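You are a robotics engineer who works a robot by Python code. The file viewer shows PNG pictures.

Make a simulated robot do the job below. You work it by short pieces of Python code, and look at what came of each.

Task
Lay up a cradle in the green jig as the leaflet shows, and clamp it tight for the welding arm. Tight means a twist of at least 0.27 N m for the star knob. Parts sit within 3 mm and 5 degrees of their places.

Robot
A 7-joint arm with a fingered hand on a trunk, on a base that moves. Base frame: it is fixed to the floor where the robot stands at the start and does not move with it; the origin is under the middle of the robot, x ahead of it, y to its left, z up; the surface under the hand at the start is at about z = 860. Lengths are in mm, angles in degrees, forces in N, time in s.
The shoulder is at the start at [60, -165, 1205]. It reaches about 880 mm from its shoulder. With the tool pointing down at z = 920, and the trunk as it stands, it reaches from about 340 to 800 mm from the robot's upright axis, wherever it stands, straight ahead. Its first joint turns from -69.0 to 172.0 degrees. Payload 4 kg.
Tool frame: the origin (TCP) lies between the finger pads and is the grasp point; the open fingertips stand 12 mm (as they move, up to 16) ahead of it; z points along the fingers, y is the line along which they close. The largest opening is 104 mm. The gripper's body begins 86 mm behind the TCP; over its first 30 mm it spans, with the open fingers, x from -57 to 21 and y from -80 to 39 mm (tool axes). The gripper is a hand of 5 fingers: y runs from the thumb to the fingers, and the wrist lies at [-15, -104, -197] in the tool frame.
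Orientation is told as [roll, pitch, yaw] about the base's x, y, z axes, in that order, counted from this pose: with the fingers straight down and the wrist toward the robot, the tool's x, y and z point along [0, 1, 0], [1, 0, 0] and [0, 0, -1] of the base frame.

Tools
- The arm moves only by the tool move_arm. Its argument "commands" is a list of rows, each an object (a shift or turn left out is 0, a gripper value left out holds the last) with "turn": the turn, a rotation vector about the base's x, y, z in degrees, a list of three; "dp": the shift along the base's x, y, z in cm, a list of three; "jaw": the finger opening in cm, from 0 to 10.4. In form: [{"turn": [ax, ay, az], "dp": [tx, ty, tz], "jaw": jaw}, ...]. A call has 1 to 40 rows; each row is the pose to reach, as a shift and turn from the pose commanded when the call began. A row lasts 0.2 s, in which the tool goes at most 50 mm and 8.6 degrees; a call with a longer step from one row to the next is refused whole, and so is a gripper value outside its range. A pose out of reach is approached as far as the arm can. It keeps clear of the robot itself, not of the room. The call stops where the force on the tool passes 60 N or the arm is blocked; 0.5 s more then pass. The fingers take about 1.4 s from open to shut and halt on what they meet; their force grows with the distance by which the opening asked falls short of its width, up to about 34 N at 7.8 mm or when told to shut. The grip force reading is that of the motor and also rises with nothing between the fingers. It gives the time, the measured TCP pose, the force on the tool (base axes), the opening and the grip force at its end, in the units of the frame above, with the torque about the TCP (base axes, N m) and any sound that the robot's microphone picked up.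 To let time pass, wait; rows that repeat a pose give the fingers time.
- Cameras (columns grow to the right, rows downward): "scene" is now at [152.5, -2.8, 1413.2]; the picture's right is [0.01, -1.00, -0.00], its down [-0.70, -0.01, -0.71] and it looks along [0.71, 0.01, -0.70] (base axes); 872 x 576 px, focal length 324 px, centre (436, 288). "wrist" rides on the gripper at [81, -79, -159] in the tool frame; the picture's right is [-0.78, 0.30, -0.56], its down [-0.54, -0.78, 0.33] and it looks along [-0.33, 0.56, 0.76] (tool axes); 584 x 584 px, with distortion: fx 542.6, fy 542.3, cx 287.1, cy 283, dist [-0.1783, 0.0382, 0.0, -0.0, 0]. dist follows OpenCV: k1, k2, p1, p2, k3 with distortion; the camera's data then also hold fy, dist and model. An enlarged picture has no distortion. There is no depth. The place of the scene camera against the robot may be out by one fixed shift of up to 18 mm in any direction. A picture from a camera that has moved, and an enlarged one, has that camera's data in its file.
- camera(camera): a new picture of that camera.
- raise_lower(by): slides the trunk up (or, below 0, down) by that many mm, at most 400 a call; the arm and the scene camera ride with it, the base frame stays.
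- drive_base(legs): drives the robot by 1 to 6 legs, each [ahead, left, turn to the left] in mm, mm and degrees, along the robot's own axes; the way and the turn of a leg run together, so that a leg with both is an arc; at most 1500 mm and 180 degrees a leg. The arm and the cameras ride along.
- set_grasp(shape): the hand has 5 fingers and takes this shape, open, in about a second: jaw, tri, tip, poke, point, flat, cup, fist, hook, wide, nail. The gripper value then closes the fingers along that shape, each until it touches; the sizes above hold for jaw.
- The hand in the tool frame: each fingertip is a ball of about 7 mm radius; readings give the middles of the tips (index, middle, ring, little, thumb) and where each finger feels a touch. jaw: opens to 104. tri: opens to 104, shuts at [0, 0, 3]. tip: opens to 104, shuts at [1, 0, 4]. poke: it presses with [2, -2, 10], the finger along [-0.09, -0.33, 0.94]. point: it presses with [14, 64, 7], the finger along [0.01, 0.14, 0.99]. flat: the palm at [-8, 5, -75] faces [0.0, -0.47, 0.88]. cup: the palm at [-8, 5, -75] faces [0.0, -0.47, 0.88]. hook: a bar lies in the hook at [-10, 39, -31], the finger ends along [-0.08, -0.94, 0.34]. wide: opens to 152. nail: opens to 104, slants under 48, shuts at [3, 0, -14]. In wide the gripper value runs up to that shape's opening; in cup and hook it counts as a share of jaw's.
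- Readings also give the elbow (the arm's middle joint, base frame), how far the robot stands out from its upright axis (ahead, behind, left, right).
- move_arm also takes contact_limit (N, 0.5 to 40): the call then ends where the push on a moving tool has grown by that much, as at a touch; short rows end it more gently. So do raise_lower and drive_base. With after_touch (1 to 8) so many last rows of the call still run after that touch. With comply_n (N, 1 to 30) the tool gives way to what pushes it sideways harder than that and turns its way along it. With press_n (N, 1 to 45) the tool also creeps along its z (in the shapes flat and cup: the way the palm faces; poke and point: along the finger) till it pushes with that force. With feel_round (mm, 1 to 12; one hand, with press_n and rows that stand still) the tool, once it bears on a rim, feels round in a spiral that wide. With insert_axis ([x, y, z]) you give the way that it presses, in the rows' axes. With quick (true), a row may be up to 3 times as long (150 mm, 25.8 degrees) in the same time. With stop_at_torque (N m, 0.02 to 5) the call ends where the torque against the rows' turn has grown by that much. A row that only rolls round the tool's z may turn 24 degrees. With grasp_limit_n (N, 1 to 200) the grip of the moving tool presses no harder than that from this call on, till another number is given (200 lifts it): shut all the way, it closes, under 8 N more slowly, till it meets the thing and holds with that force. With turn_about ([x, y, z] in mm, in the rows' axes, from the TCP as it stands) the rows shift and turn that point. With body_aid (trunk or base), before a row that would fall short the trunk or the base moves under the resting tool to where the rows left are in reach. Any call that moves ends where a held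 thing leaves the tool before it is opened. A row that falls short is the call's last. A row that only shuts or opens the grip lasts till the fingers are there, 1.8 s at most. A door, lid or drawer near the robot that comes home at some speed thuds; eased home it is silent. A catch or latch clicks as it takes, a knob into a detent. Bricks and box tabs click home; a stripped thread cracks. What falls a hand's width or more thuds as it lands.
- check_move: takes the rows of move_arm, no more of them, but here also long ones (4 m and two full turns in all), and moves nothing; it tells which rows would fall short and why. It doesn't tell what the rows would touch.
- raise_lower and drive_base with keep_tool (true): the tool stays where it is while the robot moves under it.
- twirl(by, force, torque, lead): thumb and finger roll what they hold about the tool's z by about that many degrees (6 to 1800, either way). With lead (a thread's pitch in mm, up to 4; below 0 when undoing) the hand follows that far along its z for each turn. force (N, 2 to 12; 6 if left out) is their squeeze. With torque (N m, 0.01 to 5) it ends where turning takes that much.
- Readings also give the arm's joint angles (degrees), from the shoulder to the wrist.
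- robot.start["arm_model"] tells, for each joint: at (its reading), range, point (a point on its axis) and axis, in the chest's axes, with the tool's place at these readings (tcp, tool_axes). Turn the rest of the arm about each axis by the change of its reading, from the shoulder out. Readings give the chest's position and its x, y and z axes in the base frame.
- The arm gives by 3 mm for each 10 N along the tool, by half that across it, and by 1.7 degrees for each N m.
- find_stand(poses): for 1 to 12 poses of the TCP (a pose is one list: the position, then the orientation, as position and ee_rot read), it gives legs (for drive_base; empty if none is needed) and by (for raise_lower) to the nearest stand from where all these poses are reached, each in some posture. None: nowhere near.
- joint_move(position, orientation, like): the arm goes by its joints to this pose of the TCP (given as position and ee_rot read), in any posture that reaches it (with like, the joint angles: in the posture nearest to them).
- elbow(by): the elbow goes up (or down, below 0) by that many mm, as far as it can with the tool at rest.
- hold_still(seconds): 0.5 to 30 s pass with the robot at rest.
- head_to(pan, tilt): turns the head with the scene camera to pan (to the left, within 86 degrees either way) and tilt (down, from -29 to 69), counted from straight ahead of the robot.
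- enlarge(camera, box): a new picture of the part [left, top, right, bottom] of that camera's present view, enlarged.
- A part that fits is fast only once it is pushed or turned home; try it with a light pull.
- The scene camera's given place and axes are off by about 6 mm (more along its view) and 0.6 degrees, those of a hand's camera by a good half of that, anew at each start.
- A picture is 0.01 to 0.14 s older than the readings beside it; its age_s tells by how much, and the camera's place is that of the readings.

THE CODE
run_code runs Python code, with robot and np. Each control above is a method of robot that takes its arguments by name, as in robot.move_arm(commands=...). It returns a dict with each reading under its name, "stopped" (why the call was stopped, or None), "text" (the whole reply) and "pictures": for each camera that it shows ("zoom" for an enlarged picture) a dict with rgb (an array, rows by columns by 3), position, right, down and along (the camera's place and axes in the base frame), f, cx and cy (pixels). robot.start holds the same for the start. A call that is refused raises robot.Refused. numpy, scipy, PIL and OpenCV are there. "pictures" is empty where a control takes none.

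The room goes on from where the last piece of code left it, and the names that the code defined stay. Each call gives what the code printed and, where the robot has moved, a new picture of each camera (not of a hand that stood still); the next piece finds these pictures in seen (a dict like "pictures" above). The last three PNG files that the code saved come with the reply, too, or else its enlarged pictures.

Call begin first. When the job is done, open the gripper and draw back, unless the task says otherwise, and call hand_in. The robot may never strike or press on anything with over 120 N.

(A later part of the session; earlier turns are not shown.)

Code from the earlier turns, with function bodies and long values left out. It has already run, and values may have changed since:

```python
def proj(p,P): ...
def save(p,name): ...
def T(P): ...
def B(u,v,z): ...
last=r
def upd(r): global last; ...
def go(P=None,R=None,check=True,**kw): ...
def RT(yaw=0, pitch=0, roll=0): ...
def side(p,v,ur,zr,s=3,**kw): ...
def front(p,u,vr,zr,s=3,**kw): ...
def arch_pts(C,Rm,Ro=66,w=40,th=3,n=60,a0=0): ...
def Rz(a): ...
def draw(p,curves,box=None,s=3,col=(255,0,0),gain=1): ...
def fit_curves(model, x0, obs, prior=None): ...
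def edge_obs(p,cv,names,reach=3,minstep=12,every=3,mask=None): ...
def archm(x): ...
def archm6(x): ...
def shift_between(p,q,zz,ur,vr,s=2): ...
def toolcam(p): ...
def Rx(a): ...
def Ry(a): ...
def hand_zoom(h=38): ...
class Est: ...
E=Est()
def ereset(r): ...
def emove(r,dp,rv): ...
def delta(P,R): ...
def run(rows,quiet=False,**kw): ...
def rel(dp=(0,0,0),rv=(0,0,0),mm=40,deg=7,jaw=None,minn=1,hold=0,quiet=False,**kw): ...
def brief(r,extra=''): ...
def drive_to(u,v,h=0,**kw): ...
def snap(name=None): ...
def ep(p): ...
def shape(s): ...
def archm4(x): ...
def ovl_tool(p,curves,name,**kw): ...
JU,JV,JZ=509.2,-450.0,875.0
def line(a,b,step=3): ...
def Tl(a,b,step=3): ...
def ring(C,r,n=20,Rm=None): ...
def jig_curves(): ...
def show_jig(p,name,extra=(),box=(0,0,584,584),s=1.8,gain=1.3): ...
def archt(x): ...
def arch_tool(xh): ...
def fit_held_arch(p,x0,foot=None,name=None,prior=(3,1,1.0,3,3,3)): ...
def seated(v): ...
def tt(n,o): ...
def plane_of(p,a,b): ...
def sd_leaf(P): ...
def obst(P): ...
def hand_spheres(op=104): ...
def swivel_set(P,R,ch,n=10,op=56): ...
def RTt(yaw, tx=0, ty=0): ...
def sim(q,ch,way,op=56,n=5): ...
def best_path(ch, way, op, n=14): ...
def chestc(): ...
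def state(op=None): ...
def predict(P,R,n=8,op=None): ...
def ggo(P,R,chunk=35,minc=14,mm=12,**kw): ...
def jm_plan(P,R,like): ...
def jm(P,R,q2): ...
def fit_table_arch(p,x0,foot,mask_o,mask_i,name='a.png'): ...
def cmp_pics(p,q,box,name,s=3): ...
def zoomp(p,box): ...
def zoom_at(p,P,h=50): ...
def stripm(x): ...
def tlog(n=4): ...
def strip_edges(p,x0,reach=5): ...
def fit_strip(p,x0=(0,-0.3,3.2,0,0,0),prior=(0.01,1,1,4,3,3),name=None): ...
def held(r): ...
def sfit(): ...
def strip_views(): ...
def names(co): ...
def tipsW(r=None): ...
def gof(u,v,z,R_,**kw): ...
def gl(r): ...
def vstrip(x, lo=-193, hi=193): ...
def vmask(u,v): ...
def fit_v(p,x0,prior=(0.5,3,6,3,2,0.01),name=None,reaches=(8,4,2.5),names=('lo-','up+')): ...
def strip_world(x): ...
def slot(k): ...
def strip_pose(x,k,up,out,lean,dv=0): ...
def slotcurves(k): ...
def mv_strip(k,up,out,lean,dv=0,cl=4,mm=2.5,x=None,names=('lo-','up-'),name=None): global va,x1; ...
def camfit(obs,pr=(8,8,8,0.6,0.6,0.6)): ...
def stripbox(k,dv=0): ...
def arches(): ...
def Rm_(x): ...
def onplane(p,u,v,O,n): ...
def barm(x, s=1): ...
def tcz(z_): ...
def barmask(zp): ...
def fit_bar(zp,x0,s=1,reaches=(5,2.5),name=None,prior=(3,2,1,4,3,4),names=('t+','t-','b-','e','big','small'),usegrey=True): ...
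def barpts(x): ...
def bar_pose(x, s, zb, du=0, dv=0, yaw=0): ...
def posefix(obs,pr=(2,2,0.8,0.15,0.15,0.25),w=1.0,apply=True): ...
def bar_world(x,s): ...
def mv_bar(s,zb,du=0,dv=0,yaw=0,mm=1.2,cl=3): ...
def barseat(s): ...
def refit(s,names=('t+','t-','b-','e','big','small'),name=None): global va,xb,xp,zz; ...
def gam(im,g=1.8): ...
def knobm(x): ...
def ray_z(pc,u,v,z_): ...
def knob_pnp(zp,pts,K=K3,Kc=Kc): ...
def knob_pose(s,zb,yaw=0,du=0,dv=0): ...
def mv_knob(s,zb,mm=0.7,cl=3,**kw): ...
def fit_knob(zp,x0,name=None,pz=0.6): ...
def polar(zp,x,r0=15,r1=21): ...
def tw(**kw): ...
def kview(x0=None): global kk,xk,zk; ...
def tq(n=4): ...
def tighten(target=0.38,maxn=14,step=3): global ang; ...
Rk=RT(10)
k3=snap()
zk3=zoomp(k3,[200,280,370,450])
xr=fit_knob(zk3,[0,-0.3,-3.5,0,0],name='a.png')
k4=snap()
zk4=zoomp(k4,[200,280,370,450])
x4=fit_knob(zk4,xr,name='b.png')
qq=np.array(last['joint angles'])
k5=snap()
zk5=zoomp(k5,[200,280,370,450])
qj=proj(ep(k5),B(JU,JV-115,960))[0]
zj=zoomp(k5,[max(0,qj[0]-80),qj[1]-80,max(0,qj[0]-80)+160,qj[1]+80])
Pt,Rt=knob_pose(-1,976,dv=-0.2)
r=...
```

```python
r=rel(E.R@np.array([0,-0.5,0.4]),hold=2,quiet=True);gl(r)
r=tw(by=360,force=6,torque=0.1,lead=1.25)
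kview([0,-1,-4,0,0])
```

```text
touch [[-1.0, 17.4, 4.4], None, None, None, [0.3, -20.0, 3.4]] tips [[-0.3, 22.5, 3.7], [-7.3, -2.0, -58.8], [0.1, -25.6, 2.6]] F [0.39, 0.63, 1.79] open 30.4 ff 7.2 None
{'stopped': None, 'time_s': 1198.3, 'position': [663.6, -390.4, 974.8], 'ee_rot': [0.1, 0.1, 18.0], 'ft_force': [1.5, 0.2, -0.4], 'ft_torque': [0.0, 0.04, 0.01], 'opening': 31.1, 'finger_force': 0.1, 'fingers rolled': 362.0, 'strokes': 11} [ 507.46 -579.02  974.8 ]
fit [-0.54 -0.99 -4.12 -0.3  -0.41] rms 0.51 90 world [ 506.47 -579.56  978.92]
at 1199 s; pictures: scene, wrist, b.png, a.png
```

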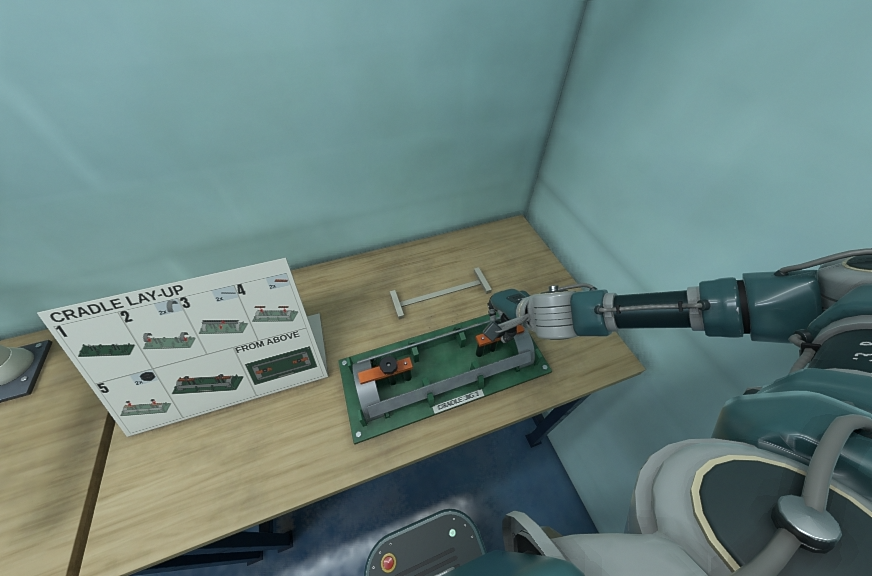

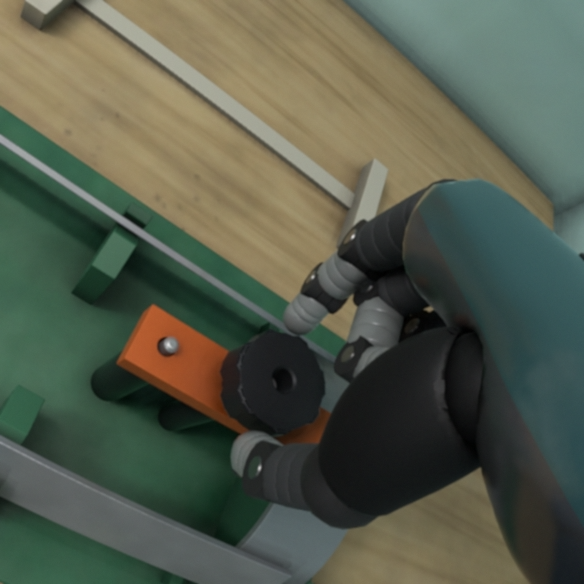

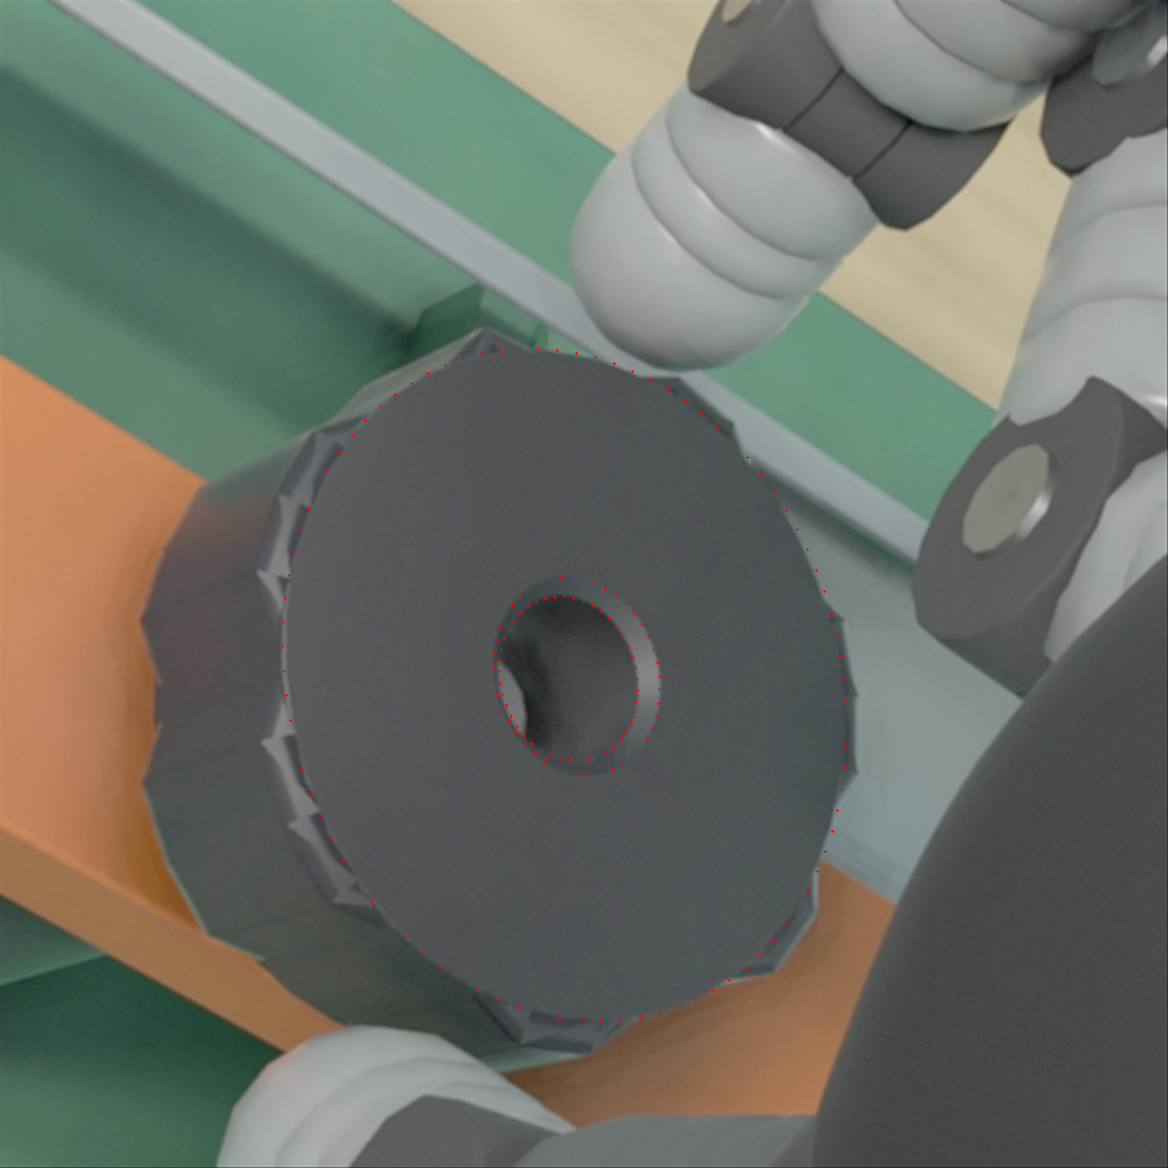

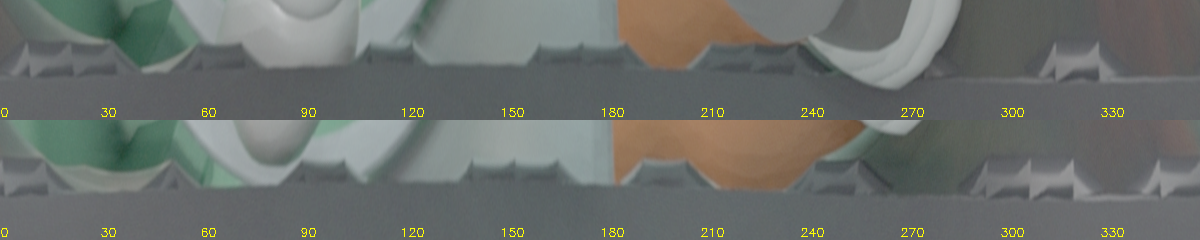

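```python
r=rel(E.R@np.array([-0.5,-0.5,0]),hold=1,quiet=True)
r=tw(by=900,force=6,torque=0.1,lead=1.25)
kview([0,-0.6,-4,0,0])
```

```text
{'stopped': 'the twist at the wrist rose to the torque asked for', 'time_s': 1240.5, 'position': [664.1, -391.6, 973.6], 'ee_rot': [0.1, 0.1, 18.0], 'ft_force': [1.7, -0.2, -0.4], 'mean force': [0.04, 0.02, -0.07], 'ft_torque': [-0.04, -0.03, -0.01], 'opening': 43.6, 'finger_force': 0.0, 'fingers rolled': 758.0, 'strokes': 19} [ 507.55 -580.32  973.6 ]
fit [ 1.18 -0.9  -4.66 -0.01 -0.2 ] rms 0.44 86 world [ 506.67 -579.14  978.27]
at 1241 s; pictures: scene, wrist, b.png, a.png
```

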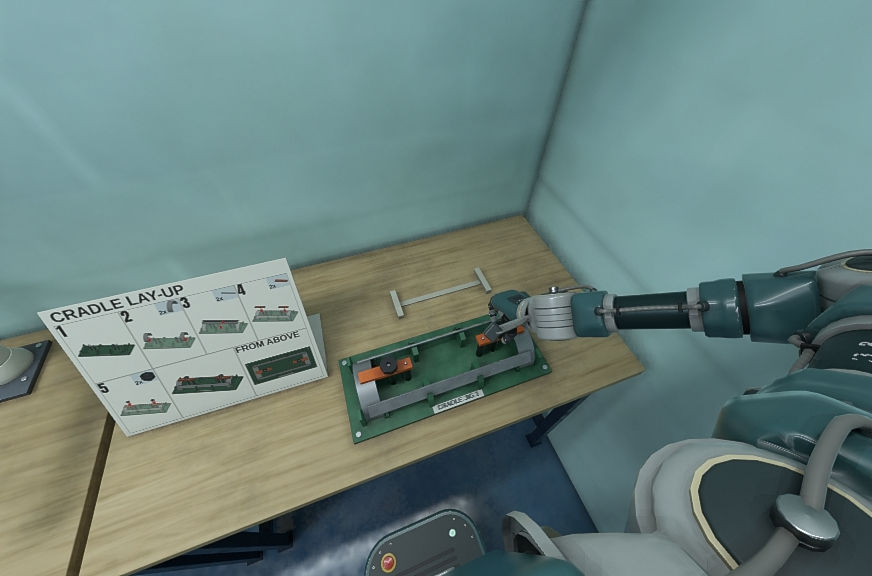

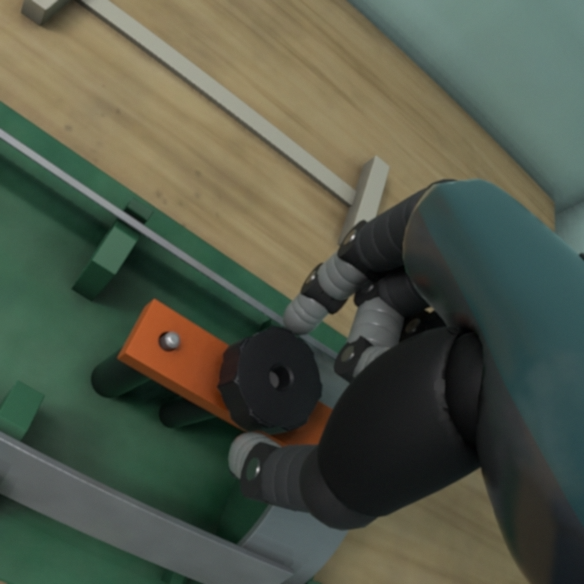

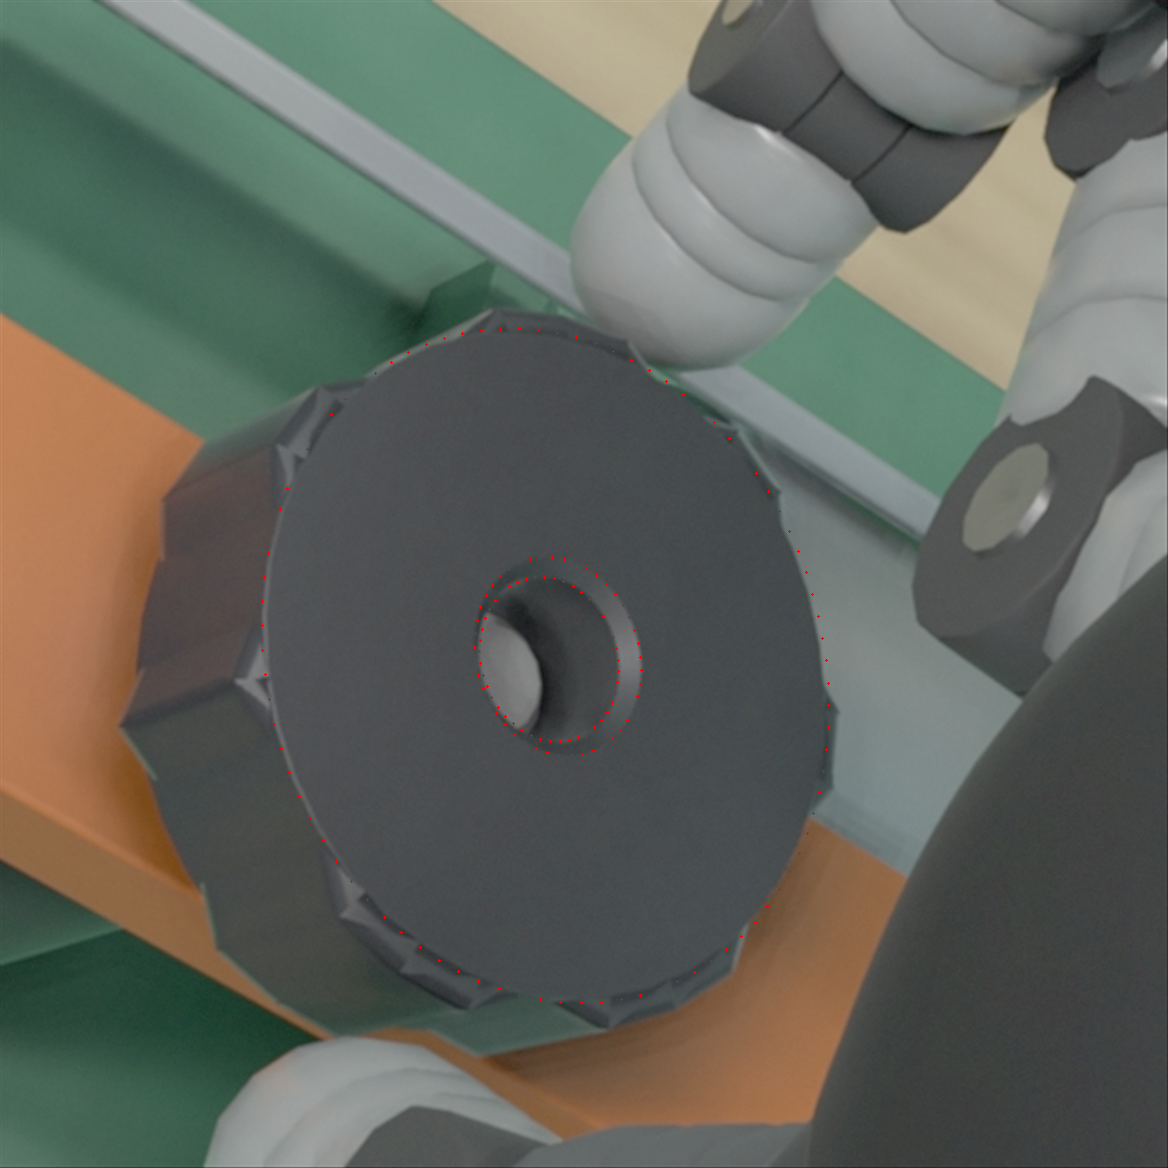

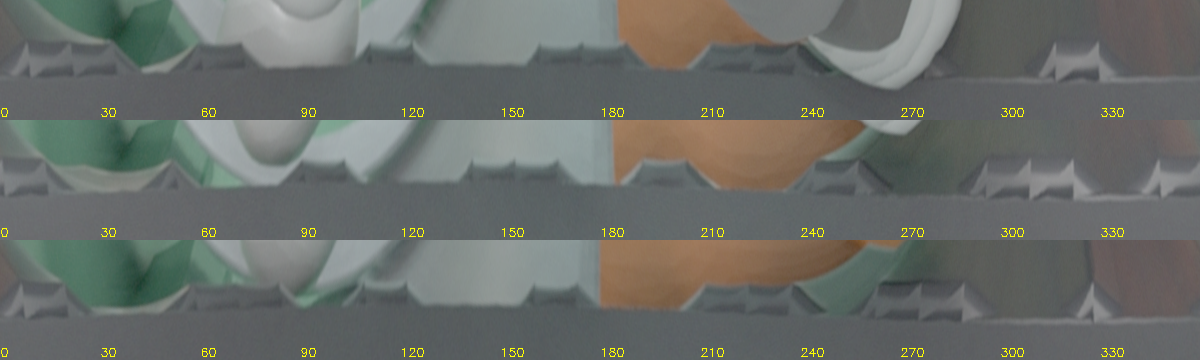

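```python
r=rel(E.R@np.array([1.1,-0.6,0.3]),jaw=50,hold=1,quiet=True)
r=ggo(E.P.copy(),RT(8),deg=4)
kview([0,-0.3,-4.5,0,0])
M0,F0,_=tq(6);print('zero',M0.round(3),F0.round(2))
r=rel((0,0,0),jaw=0,hold=3,grasp_limit_n=8,quiet=True);gl(r)
r=rel((0,0,0),jaw=0,hold=3,grasp_limit_n=22,quiet=True);gl(r)
M,F,r=tq(3);print('gripped',(M-M0).round(3),F.round(2))
ang=0
tighten(0.39,17)
kview([1,-0.5,-4.5,0,0]);state()
```

```text
t=1242.6 read=[ 508.56 -576.96  971.6 ] est=[ 507.76 -578.08  972.45] rot=[ 0.  -0.2 26.5] F=[ 0.1  0.1 -0.4] M=[0.01 0.   0.04] open=49.0 ff=0.1 q= [65, 79, -109, 113, 19, -29, 71] 
   least clearance (79.0, 'side', 'upper') elbow [ 206.84 -761.88 1370.9 ]
fit [-0.8  -0.07 -4.09 -0.06 -0.48] rms 0.54 87 world [ 507.8  -578.88  976.53]
zero [ 0. -0. -0.] [ 0.15  0.11 -0.13]
   touch [[-0.3, 18.1, 4.1], None, None, None, [1.1, -18.0, 2.0]] tips [[0.3, 22.3, 3.9], [-9.0, -3.6, -55.6], [0.1, -24.4, 2.2]] F [0.29, 0.26, 0.08] open 33.5 ff 7.9 None
   touch [[7.9, 16.5, 3.1], None, None, None, [-3.0, -17.7, 1.9]] tips [[9.8, 19.8, 3.9], [-9.0, -3.7, -58.6], [-6.0, -23.6, 2.1]] F [1.76, -1.04, 0.01] open 30.9 ff 22.0 None
gripped [-0.01 -0.    0.11] [ 3.08 -3.13  0.32]
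3 Mz [-0.01  0.03  0.13] F [ 0.9 -0.6  1.4] None None ([-0.2, 18.0, 3.7], [4.0, -18.0, 2.9]) 21.9
6 Mz [0.03 0.01 0.08] F [-0.8  1.8 -0.3] None None ([0.5, 18.2, 4.0], [1.6, -17.9, 2.7]) 21.8
9 Mz [0.03 0.02 0.11] F [-0.2  3.7 -0.2] None None ([0.6, 17.3, 4.3], [0.5, -17.8, 3.1]) 21.8
12 Mz [-0.01  0.04  0.18] F [-0.3  3.9 -0.2] None None ([0.2, 17.5, 4.8], [-0.3, -19.3, 3.6]) 21.8
15 Mz [0.   0.03 0.24] F [ 2.3 -0.4  0.1] None None ([-0.8, 17.5, 4.6], [0.1, -19.6, 2.9]) 21.9
18 Mz [-0.02  0.02  0.23] F [ 0.6 -1.6 -0.1] None None ([0.2, 18.0, 4.5], [-0.2, -18.9, 3.4]) 21.2
21 Mz [0.01 0.05 0.25] F [-0.5 -0.6  0.1] None None ([-1.0, 17.9, 3.5], [1.0, -18.9, 2.8]) 21.5
24 Mz [0.02 0.02 0.28] F [-0.7 -1.4  0.1] None None ([0.3, 17.5, 3.3], [1.0, -18.3, 3.6]) 21.8
27 Mz [0.02 0.01 0.27] F [ 2.  -1.5  0. ] None None ([0.2, 19.0, 3.9], [0.9, -18.4, 3.2]) 22.5
30 Mz [ 0.03 -0.01  0.29] F [-0.2 -1.8 -0.1] None None ([0.4, 18.2, 4.0], [2.5, -18.7, 2.4]) 21.7
33 Mz [ 0.   -0.01  0.32] F [-1.2 -1.8 -0. ] None None ([0.2, 18.4, 5.1], [1.9, -18.1, 2.9]) 22.4
36 Mz [ 0.01 -0.04  0.32] F [ 0.6 -1.2 -0.1] None None ([0.4, 18.7, 4.2], [2.5, -19.0, 3.8]) 22.4
39 Mz [0.01 0.   0.33] F [-0.7 -0.6 -0.2] None None ([1.1, 18.1, 4.1], [1.2, -19.2, 3.8]) 22.0
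42 Mz [0.01 0.   0.42] F [-1.   1.9 -0.2] None None ([2.0, 18.9, 4.0], [1.6, -19.3, 3.3]) 22.2
fit [-0.48 -0.58 -3.52  0.34 -0.16] rms 0.63 87 world [ 506.37 -578.01  975.85]
clear [(98.0, 'side', 'upper'), (122.0, 'table', 'th'), (322.0, 'leaf', 'cam'), (370.0, 'stand', 'cam')] elbow [ 249.02 -746.44 1338.9 ] q [  58.   70. -101.  117.   17.  -67.  109.]
at 1283 s; pictures: scene, wrist, b.png, a.png
```

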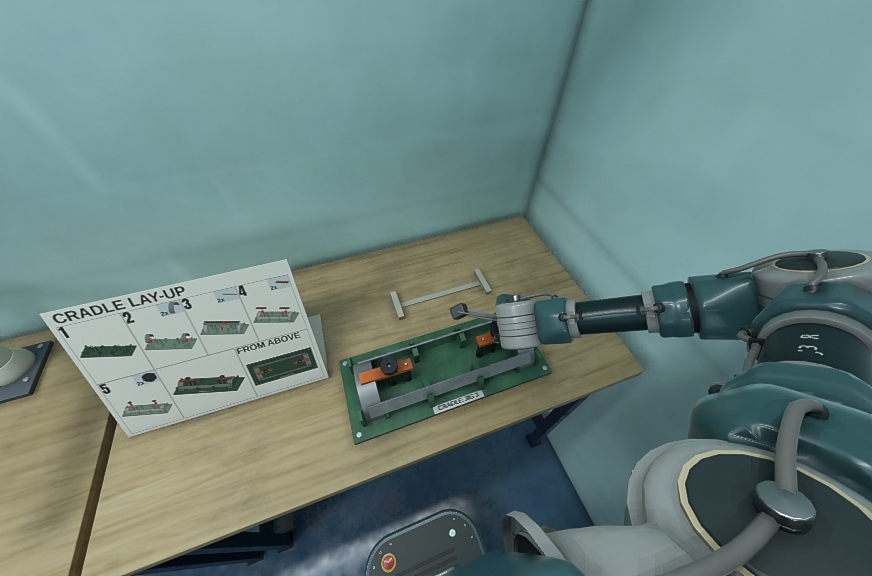

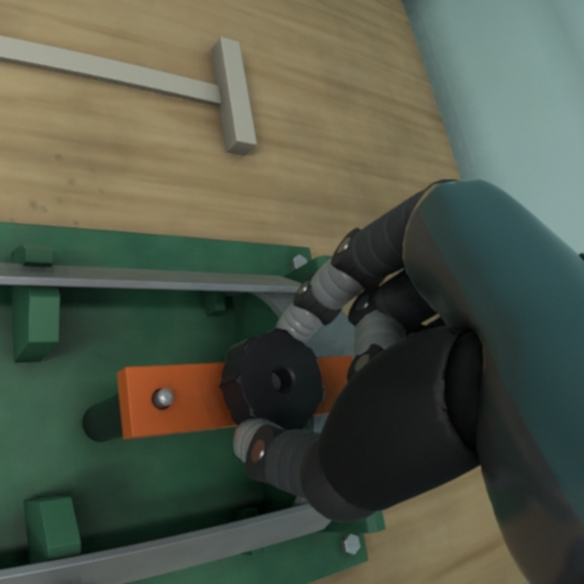

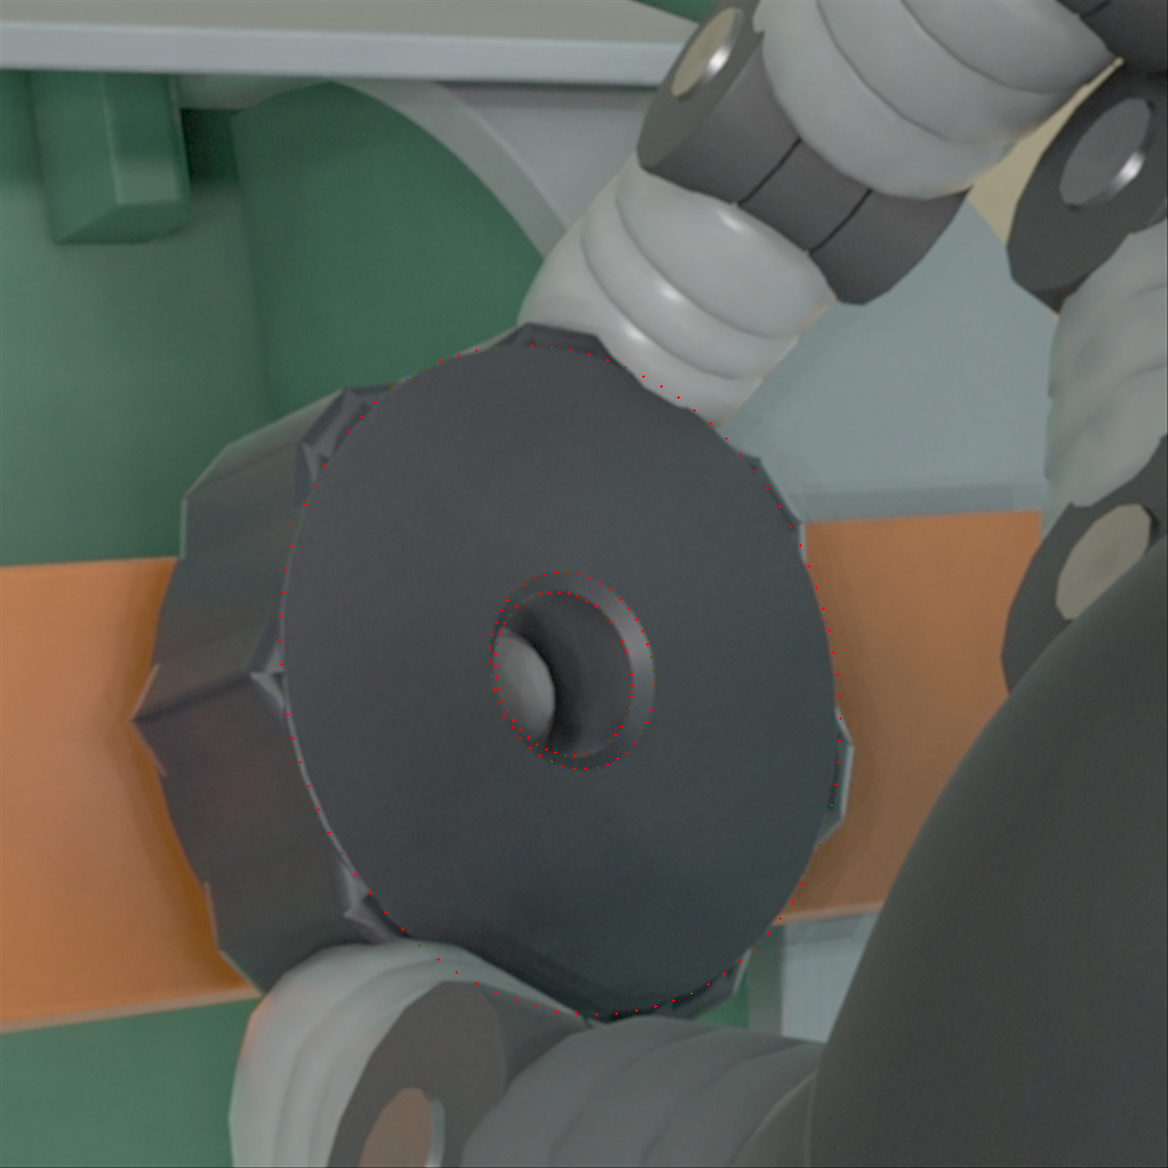

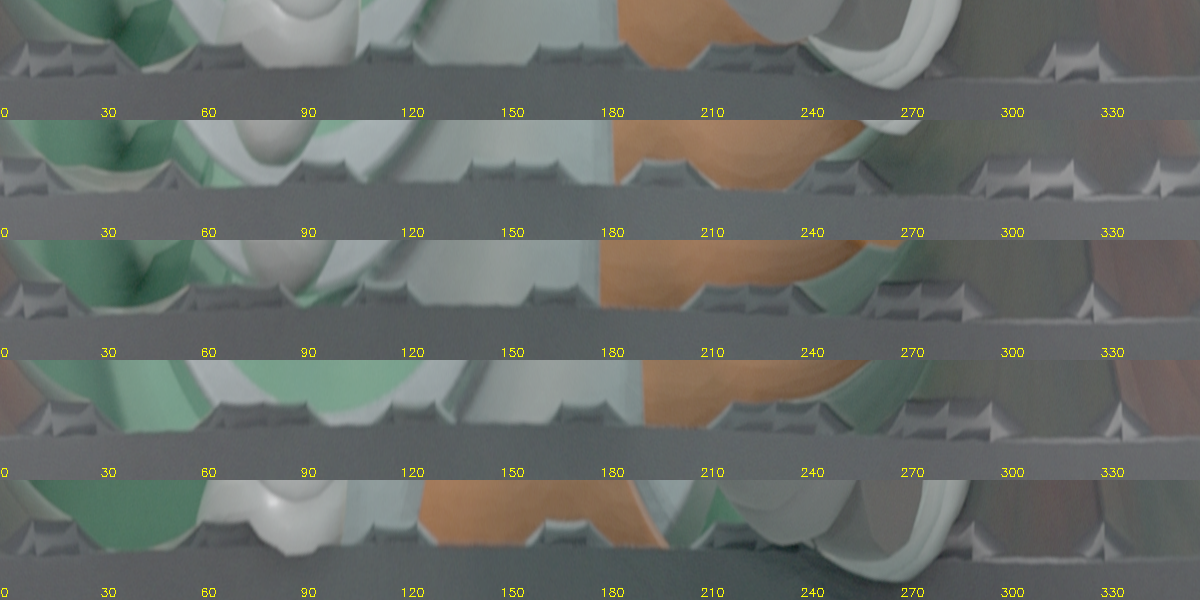

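```python
tighten(0.46,2)
r=rel((0,0,0),jaw=54,hold=3,quiet=True);gl(r)
M,F,_=tq(3);print('released',(M-M0).round(3))
kview([0,-0.5,-4,0,0])
r=rel((0,0,40),mm=8,quiet=True,contact_limit=4);gl(r)
r=ggo(B(500,-560,1060),RT(-15),chunk=80,mm=20)
```

```text
45 Mz [-0.   -0.01  0.33] F [-0.8  0.2  0. ] None None ([-0.5, 18.3, 4.0], [2.5, -18.9, 3.7]) 21.7
48 Mz [ 0.01 -0.02  0.33] F [-1.   2.4  0.2] None None ([-0.5, 18.2, 3.7], [1.1, -18.2, 3.2]) 21.5
   touch None tips [[-0.1, 34.1, 3.5], [-8.7, -4.3, -48.7], [0.9, -34.8, 2.7]] F [-0.14, 0.75, -0.17] open 54.1 ff 0.2 None
released [ 0.01  0.   -0.  ]
fit [ 0.46 -1.62 -3.84  0.1  -0.44] rms 0.5 91 world [ 506.11 -576.62  976.15]
   touch None tips [[-0.1, 34.1, 3.5], [-8.7, -4.3, -48.7], [0.9, -34.8, 2.7]] F None open 54.1 ff 0.1 None
t=1297.3 read=[ 500.49 -560.92 1060.3 ] est=[ 500.06 -560.11 1060.04] rot=[-0.1 -0.1  2.9] F=[-0.4  0.3  0.2] M=[ 0.    0.01 -0.01] open=54.1 ff=0.0 q= [64, 81, -95, 129, 26, -61, 86] 
   least clearance (77.0, 'side', 'upper') elbow [ 199.07 -766.26 1380.5 ]
at 1297 s; pictures: scene, wrist, b.png, a.png
```

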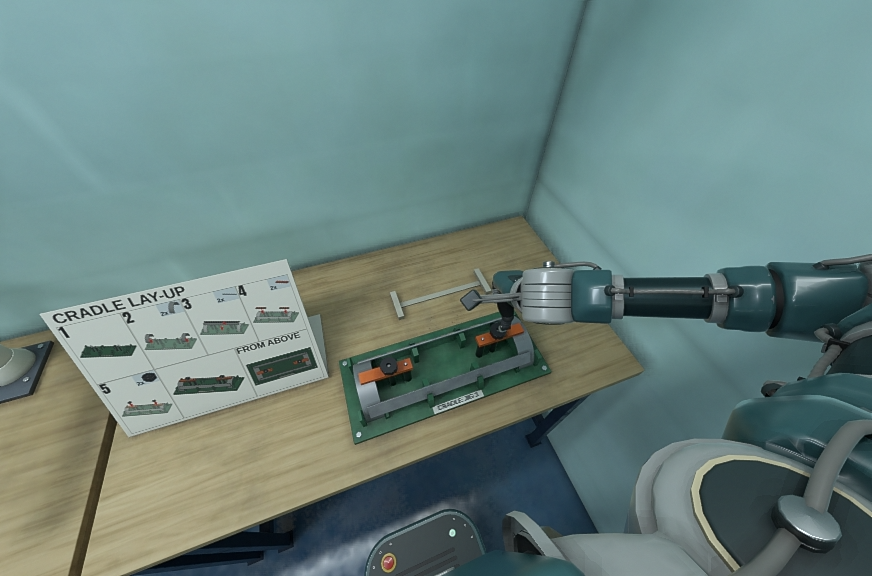

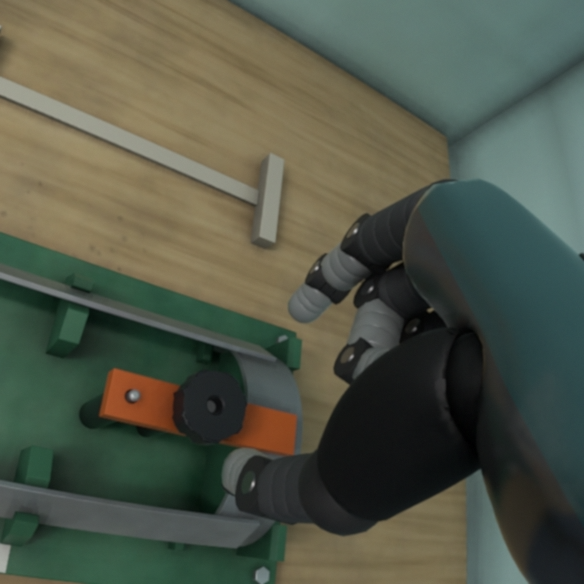

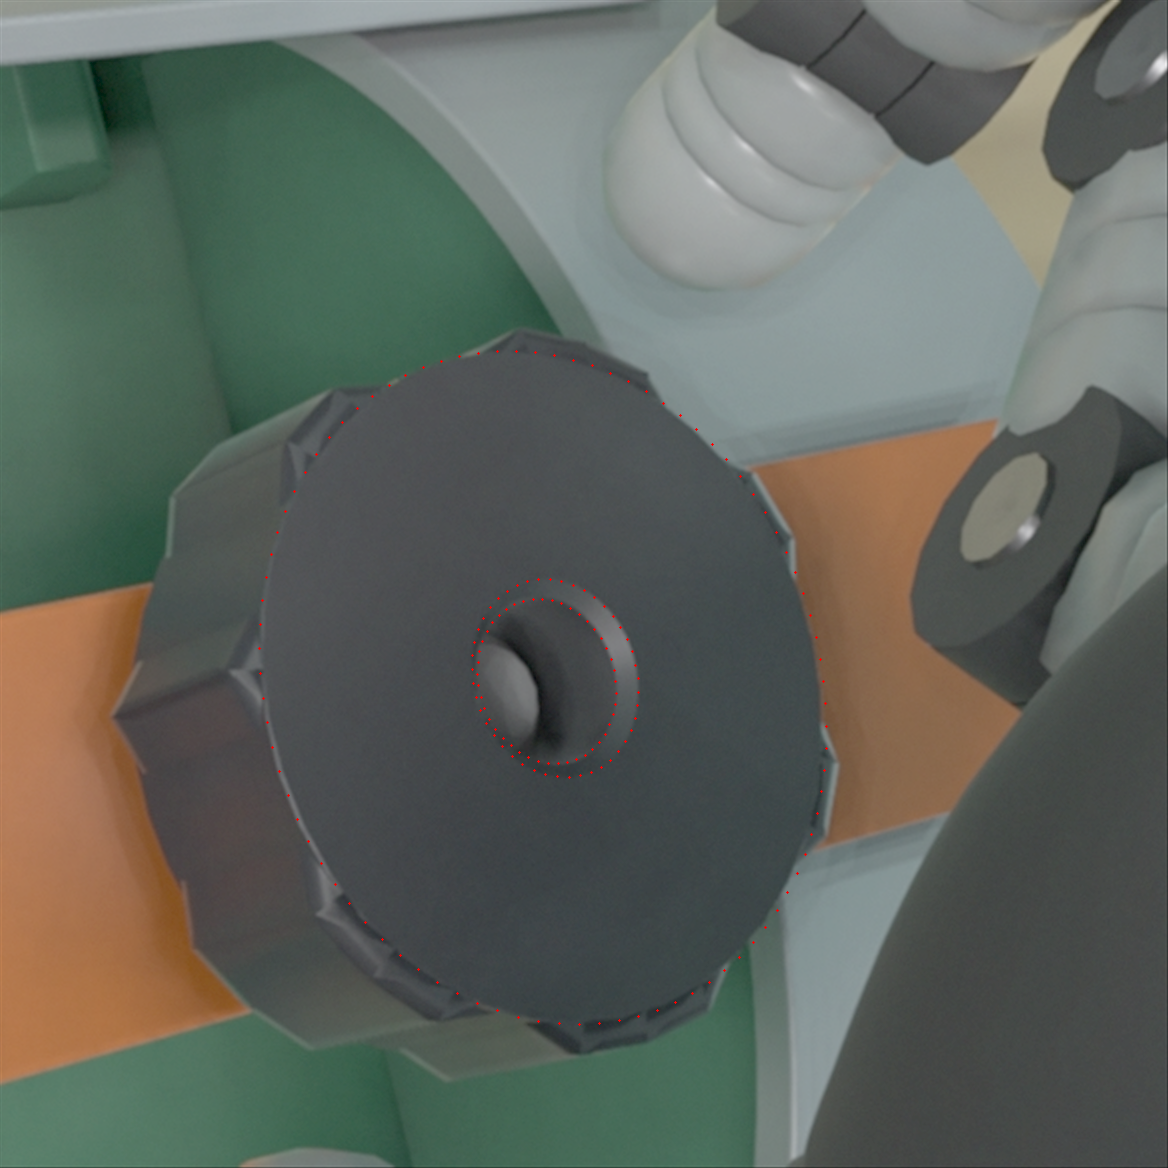

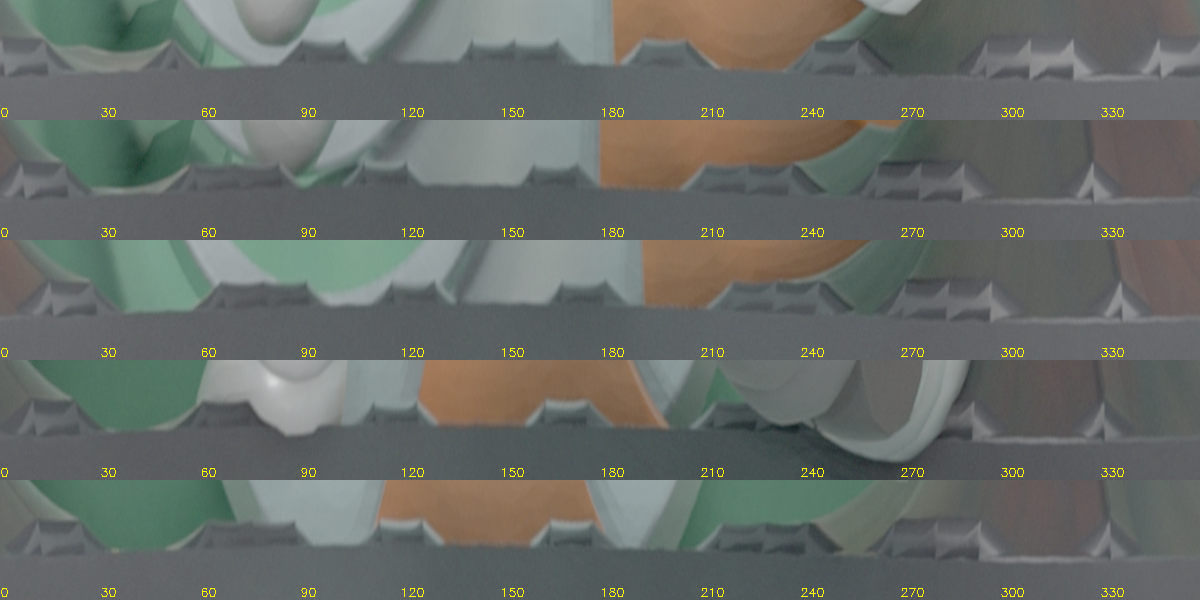

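```python
STD={'stopped','text','time_s','position','ee_rot','ft_force','ft_torque','opening','finger_force','shape','fingertips','joint angles','elbow','trunk travel left (down, up)','robot x, y, heading','stands out','chest position','chest axes','head pan, tilt','pictures','mean force','touch'}
_upd=upd
def upd(r):
    global last
    ex={k:v for k,v in r.items() if k not in STD and not k.startswith('joints allow')}
    if ex: print('   EXTRA',ex)
    last=r;return r
r=ggo(B(507.3,-578,1010),RT(0),chunk=60,mm=15,jaw=52)
r=go(B(507.3,-578,985),RT(0),mm=5,contact_limit=3,quiet=True)
POL=[];kview([0,0,8.5,0,0])
```

```text
t=1298.7 read=[ 507.14 -578.39 1010.4 ] est=[ 507.28 -578.06 1010.06] rot=[-0.2  0.1 17.8] F=[1.  0.  0.8] M=[ 0.02  0.03 -0.01] open=51.9 ff=0.0 q= [60, 82, -98, 119, 23, -40, 73] 
   least clearance (76.0, 'side', 'upper') elbow [ 192.62 -768.87 1374.5 ]
fit [-1.06  0.03  8.64 -0.19 -0.22] rms 0.57 93 world [ 507.35 -579.13  976.32]
at 1301 s; pictures: scene, wrist, b.png, a.png
```

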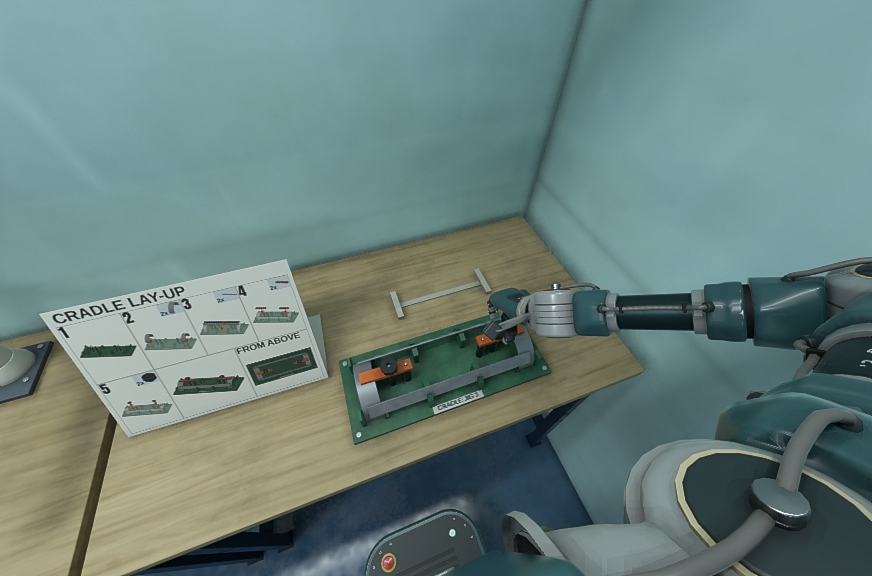

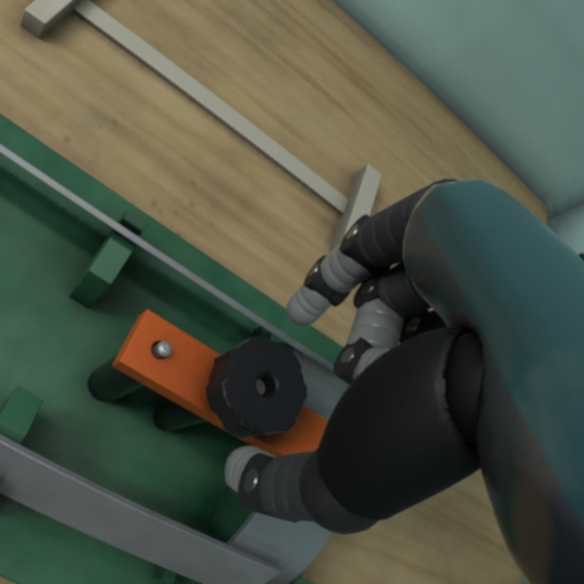

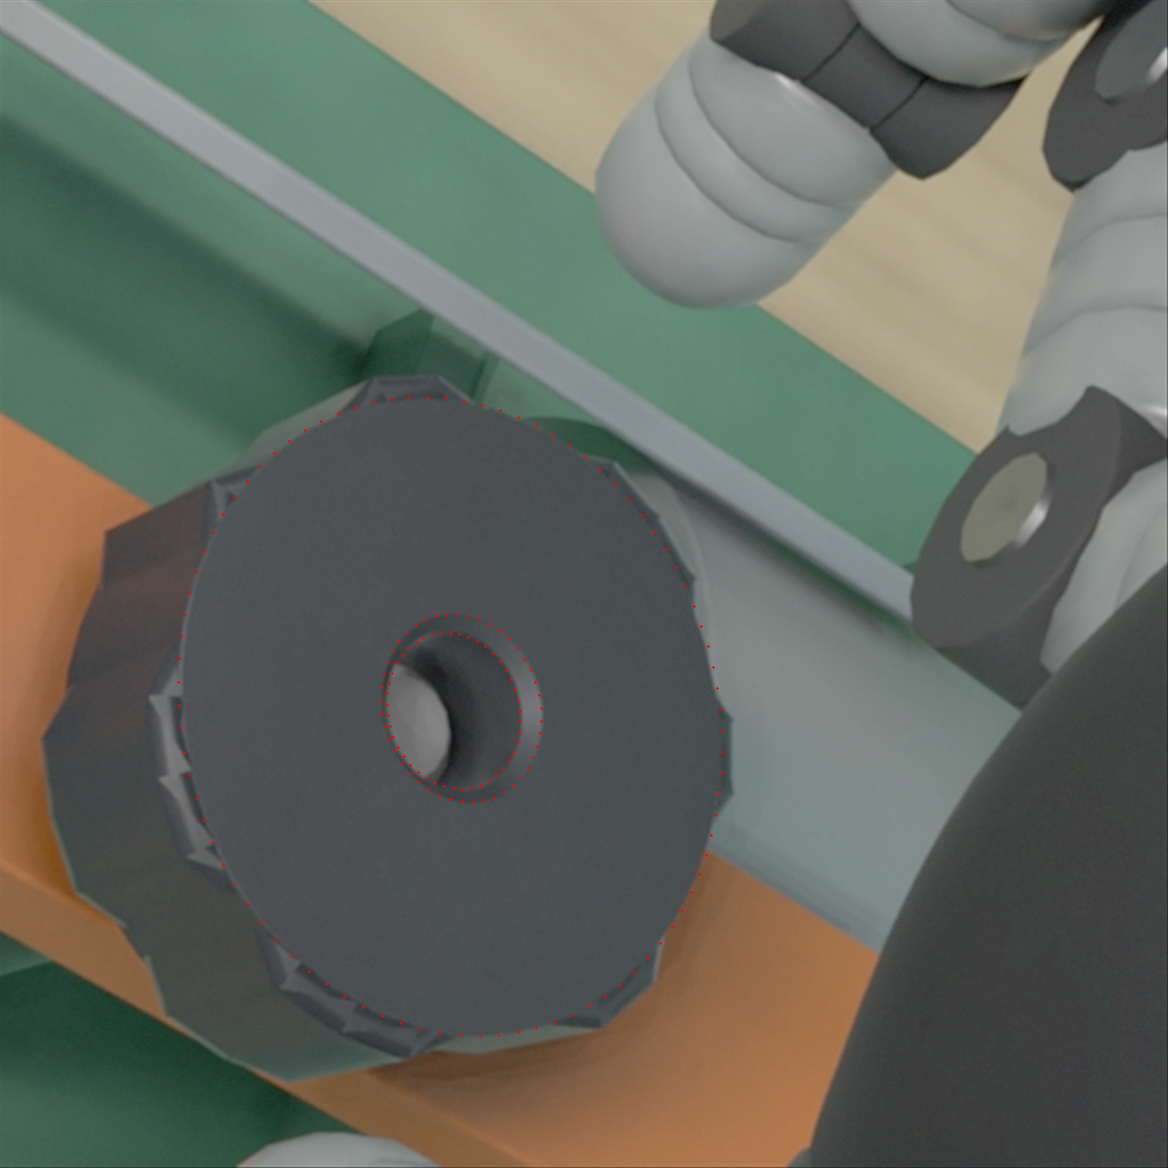

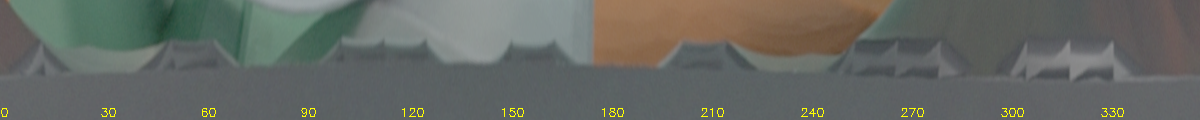

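```python
import inspect
print(state())
r=snap()
```

```text
clear [(79.0, 'side', 'upper'), (135.0, 'table', 'th'), (382.0, 'leaf', 'f'), (393.0, 'stand', 'tip')] elbow [ 201.69 -765.65 1361.6 ] q [ 57.  79. -98. 116.  18. -38.  77.]
[(79.0, 'side', 'upper'), (135.0, 'table', 'th'), (382.0, 'leaf', 'f'), (393.0, 'stand', 'tip'), (398.0, 'wall', 'f'), (853.0, 'scara', 'cam')]
at 1301 s; pictures: scene, wrist
```

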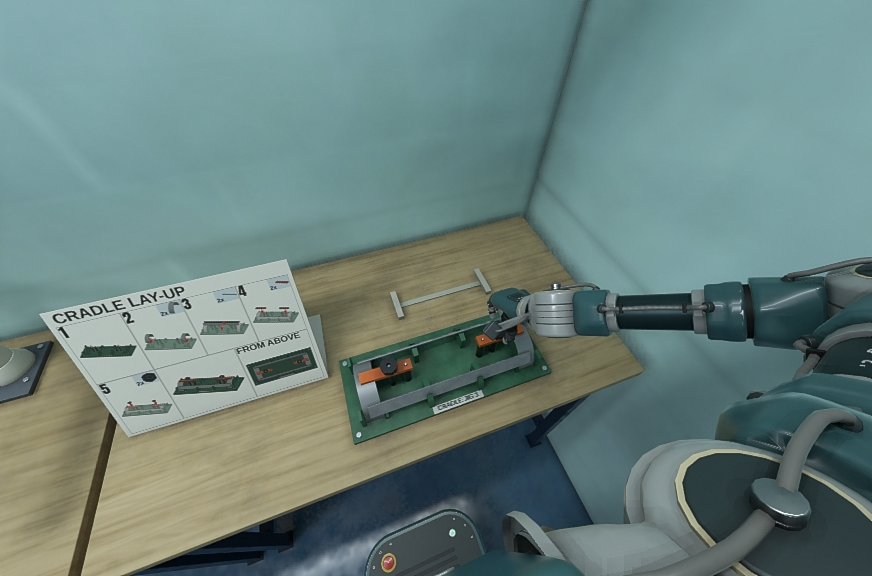

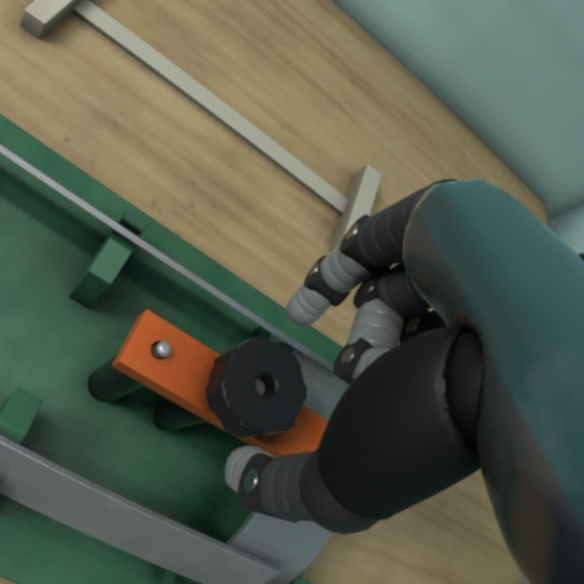

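```python
print(T(E.P) if hasattr(E,'P') else dir(E))
r=rel(E.R@np.array([-1.0,-0.3,0]))
```

```text
[ 507.33 -578.07  984.96]
t=1301.7 read=[ 507.8  -578.61  985.  ] est=[ 507.03 -579.07  984.96] rot=[-0.1  0.1 18.2] F=[ 0.3  0.5 -0.1] M=[-0.03 -0.01 -0.02] open=51.9 ff=0.0 q= [57, 79, -98, 116, 19, -38, 77]
at 1302 s; pictures: scene, wrist
```

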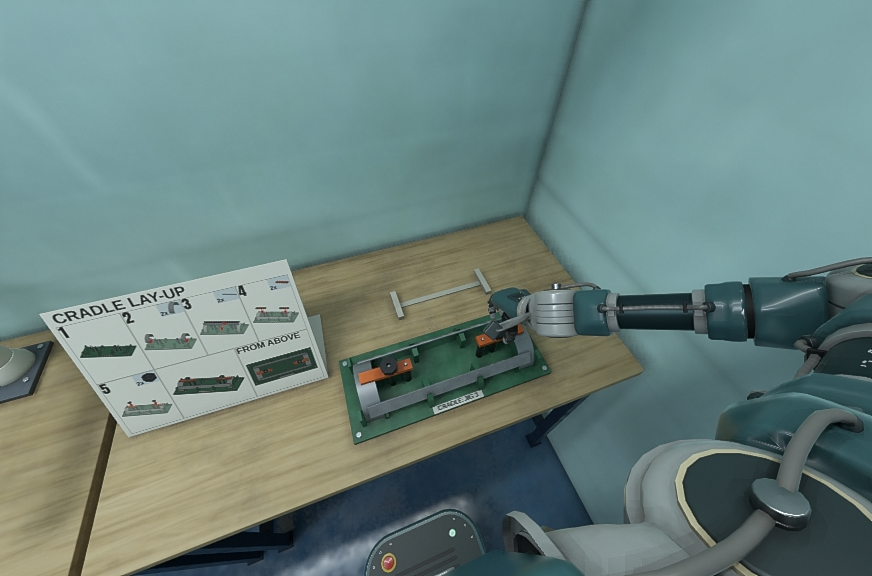

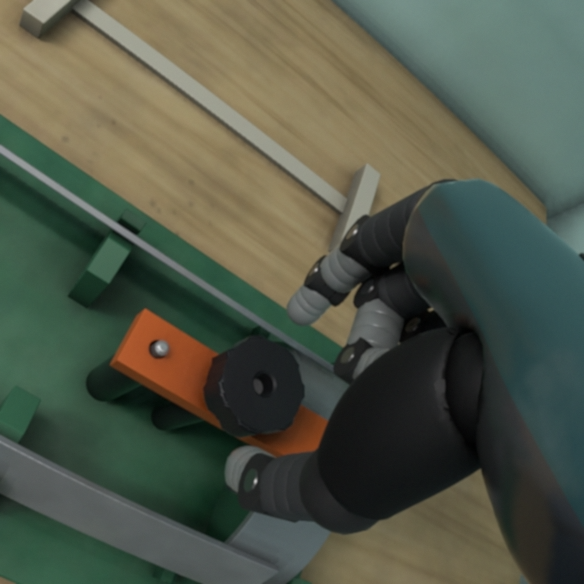

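```python
r=rel((0,0,972.5-E.P[2]),mm=4,contact_limit=3)
print(r['stopped'])
M0,F0,_=tq(6);print(M0,F0)
if not r['stopped']:
    r=rel(jaw=0,grasp_limit_n=8,hold=2)
    print(r.get('touch'))
    r=rel(jaw=0,grasp_limit_n=22,hold=2)
    M,F,r=tq(4);print(M-M0,F-F0,r.get('touch'))
```

```text
t=1302.9 read=[ 507.71 -578.89  972.9 ] est=[ 507.11 -579.05  972.55] rot=[-0.1  0.1 18.2] F=[-0.1  0.1 -0.8] M=[-0.01 -0.01  0.  ] open=51.9 ff=0.0 q= [55, 78, -98, 114, 16, -37, 79] 
None
[-0.01  0.    0.01] [-0.13  0.01  0.09]
t=1307.9 read=[ 507.96 -578.77  973.1 ] est=[ 507.11 -579.05  972.55] rot=[-0.1  0.  18.2] F=[ 0.1  0.5 -0.4] M=[ 0.01 -0.05  0.  ] open=32.2 ff=7.6 | mean force: [0.18, 0.0, 0.01] | touch: [[-0.5, 18.1, 4.1], None, None, None, [-0.3, -19.3, 3.5]] q= [55, 78, -98, 114, 16, -37, 79] 
[[-0.5, 18.1, 4.1], None, None, None, [-0.3, -19.3, 3.5]]
t=1308.7 read=[ 507.96 -578.45  972.9 ] est=[ 507.11 -579.05  972.55] rot=[ 0.   0.  18.4] F=[ 0.7 -0.5  0.6] M=[ 0.03 -0.04  0.05] open=30.1 ff=21.7 | mean force: [0.6, 0.12, 0.21] | touch: [[-0.6, 17.2, 4.1], None, None, None, [-0.1, -18.7, 2.6]] q= [55, 78, -98, 114, 16, -37, 79] 
[-0.   -0.02 -0.04] [ 0.7   0.61 -0.01] [[-0.2, 17.9, 4.0], None, None, None, [0.6, -18.9, 3.4]]
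at 1311 s; pictures: scene, wrist
```

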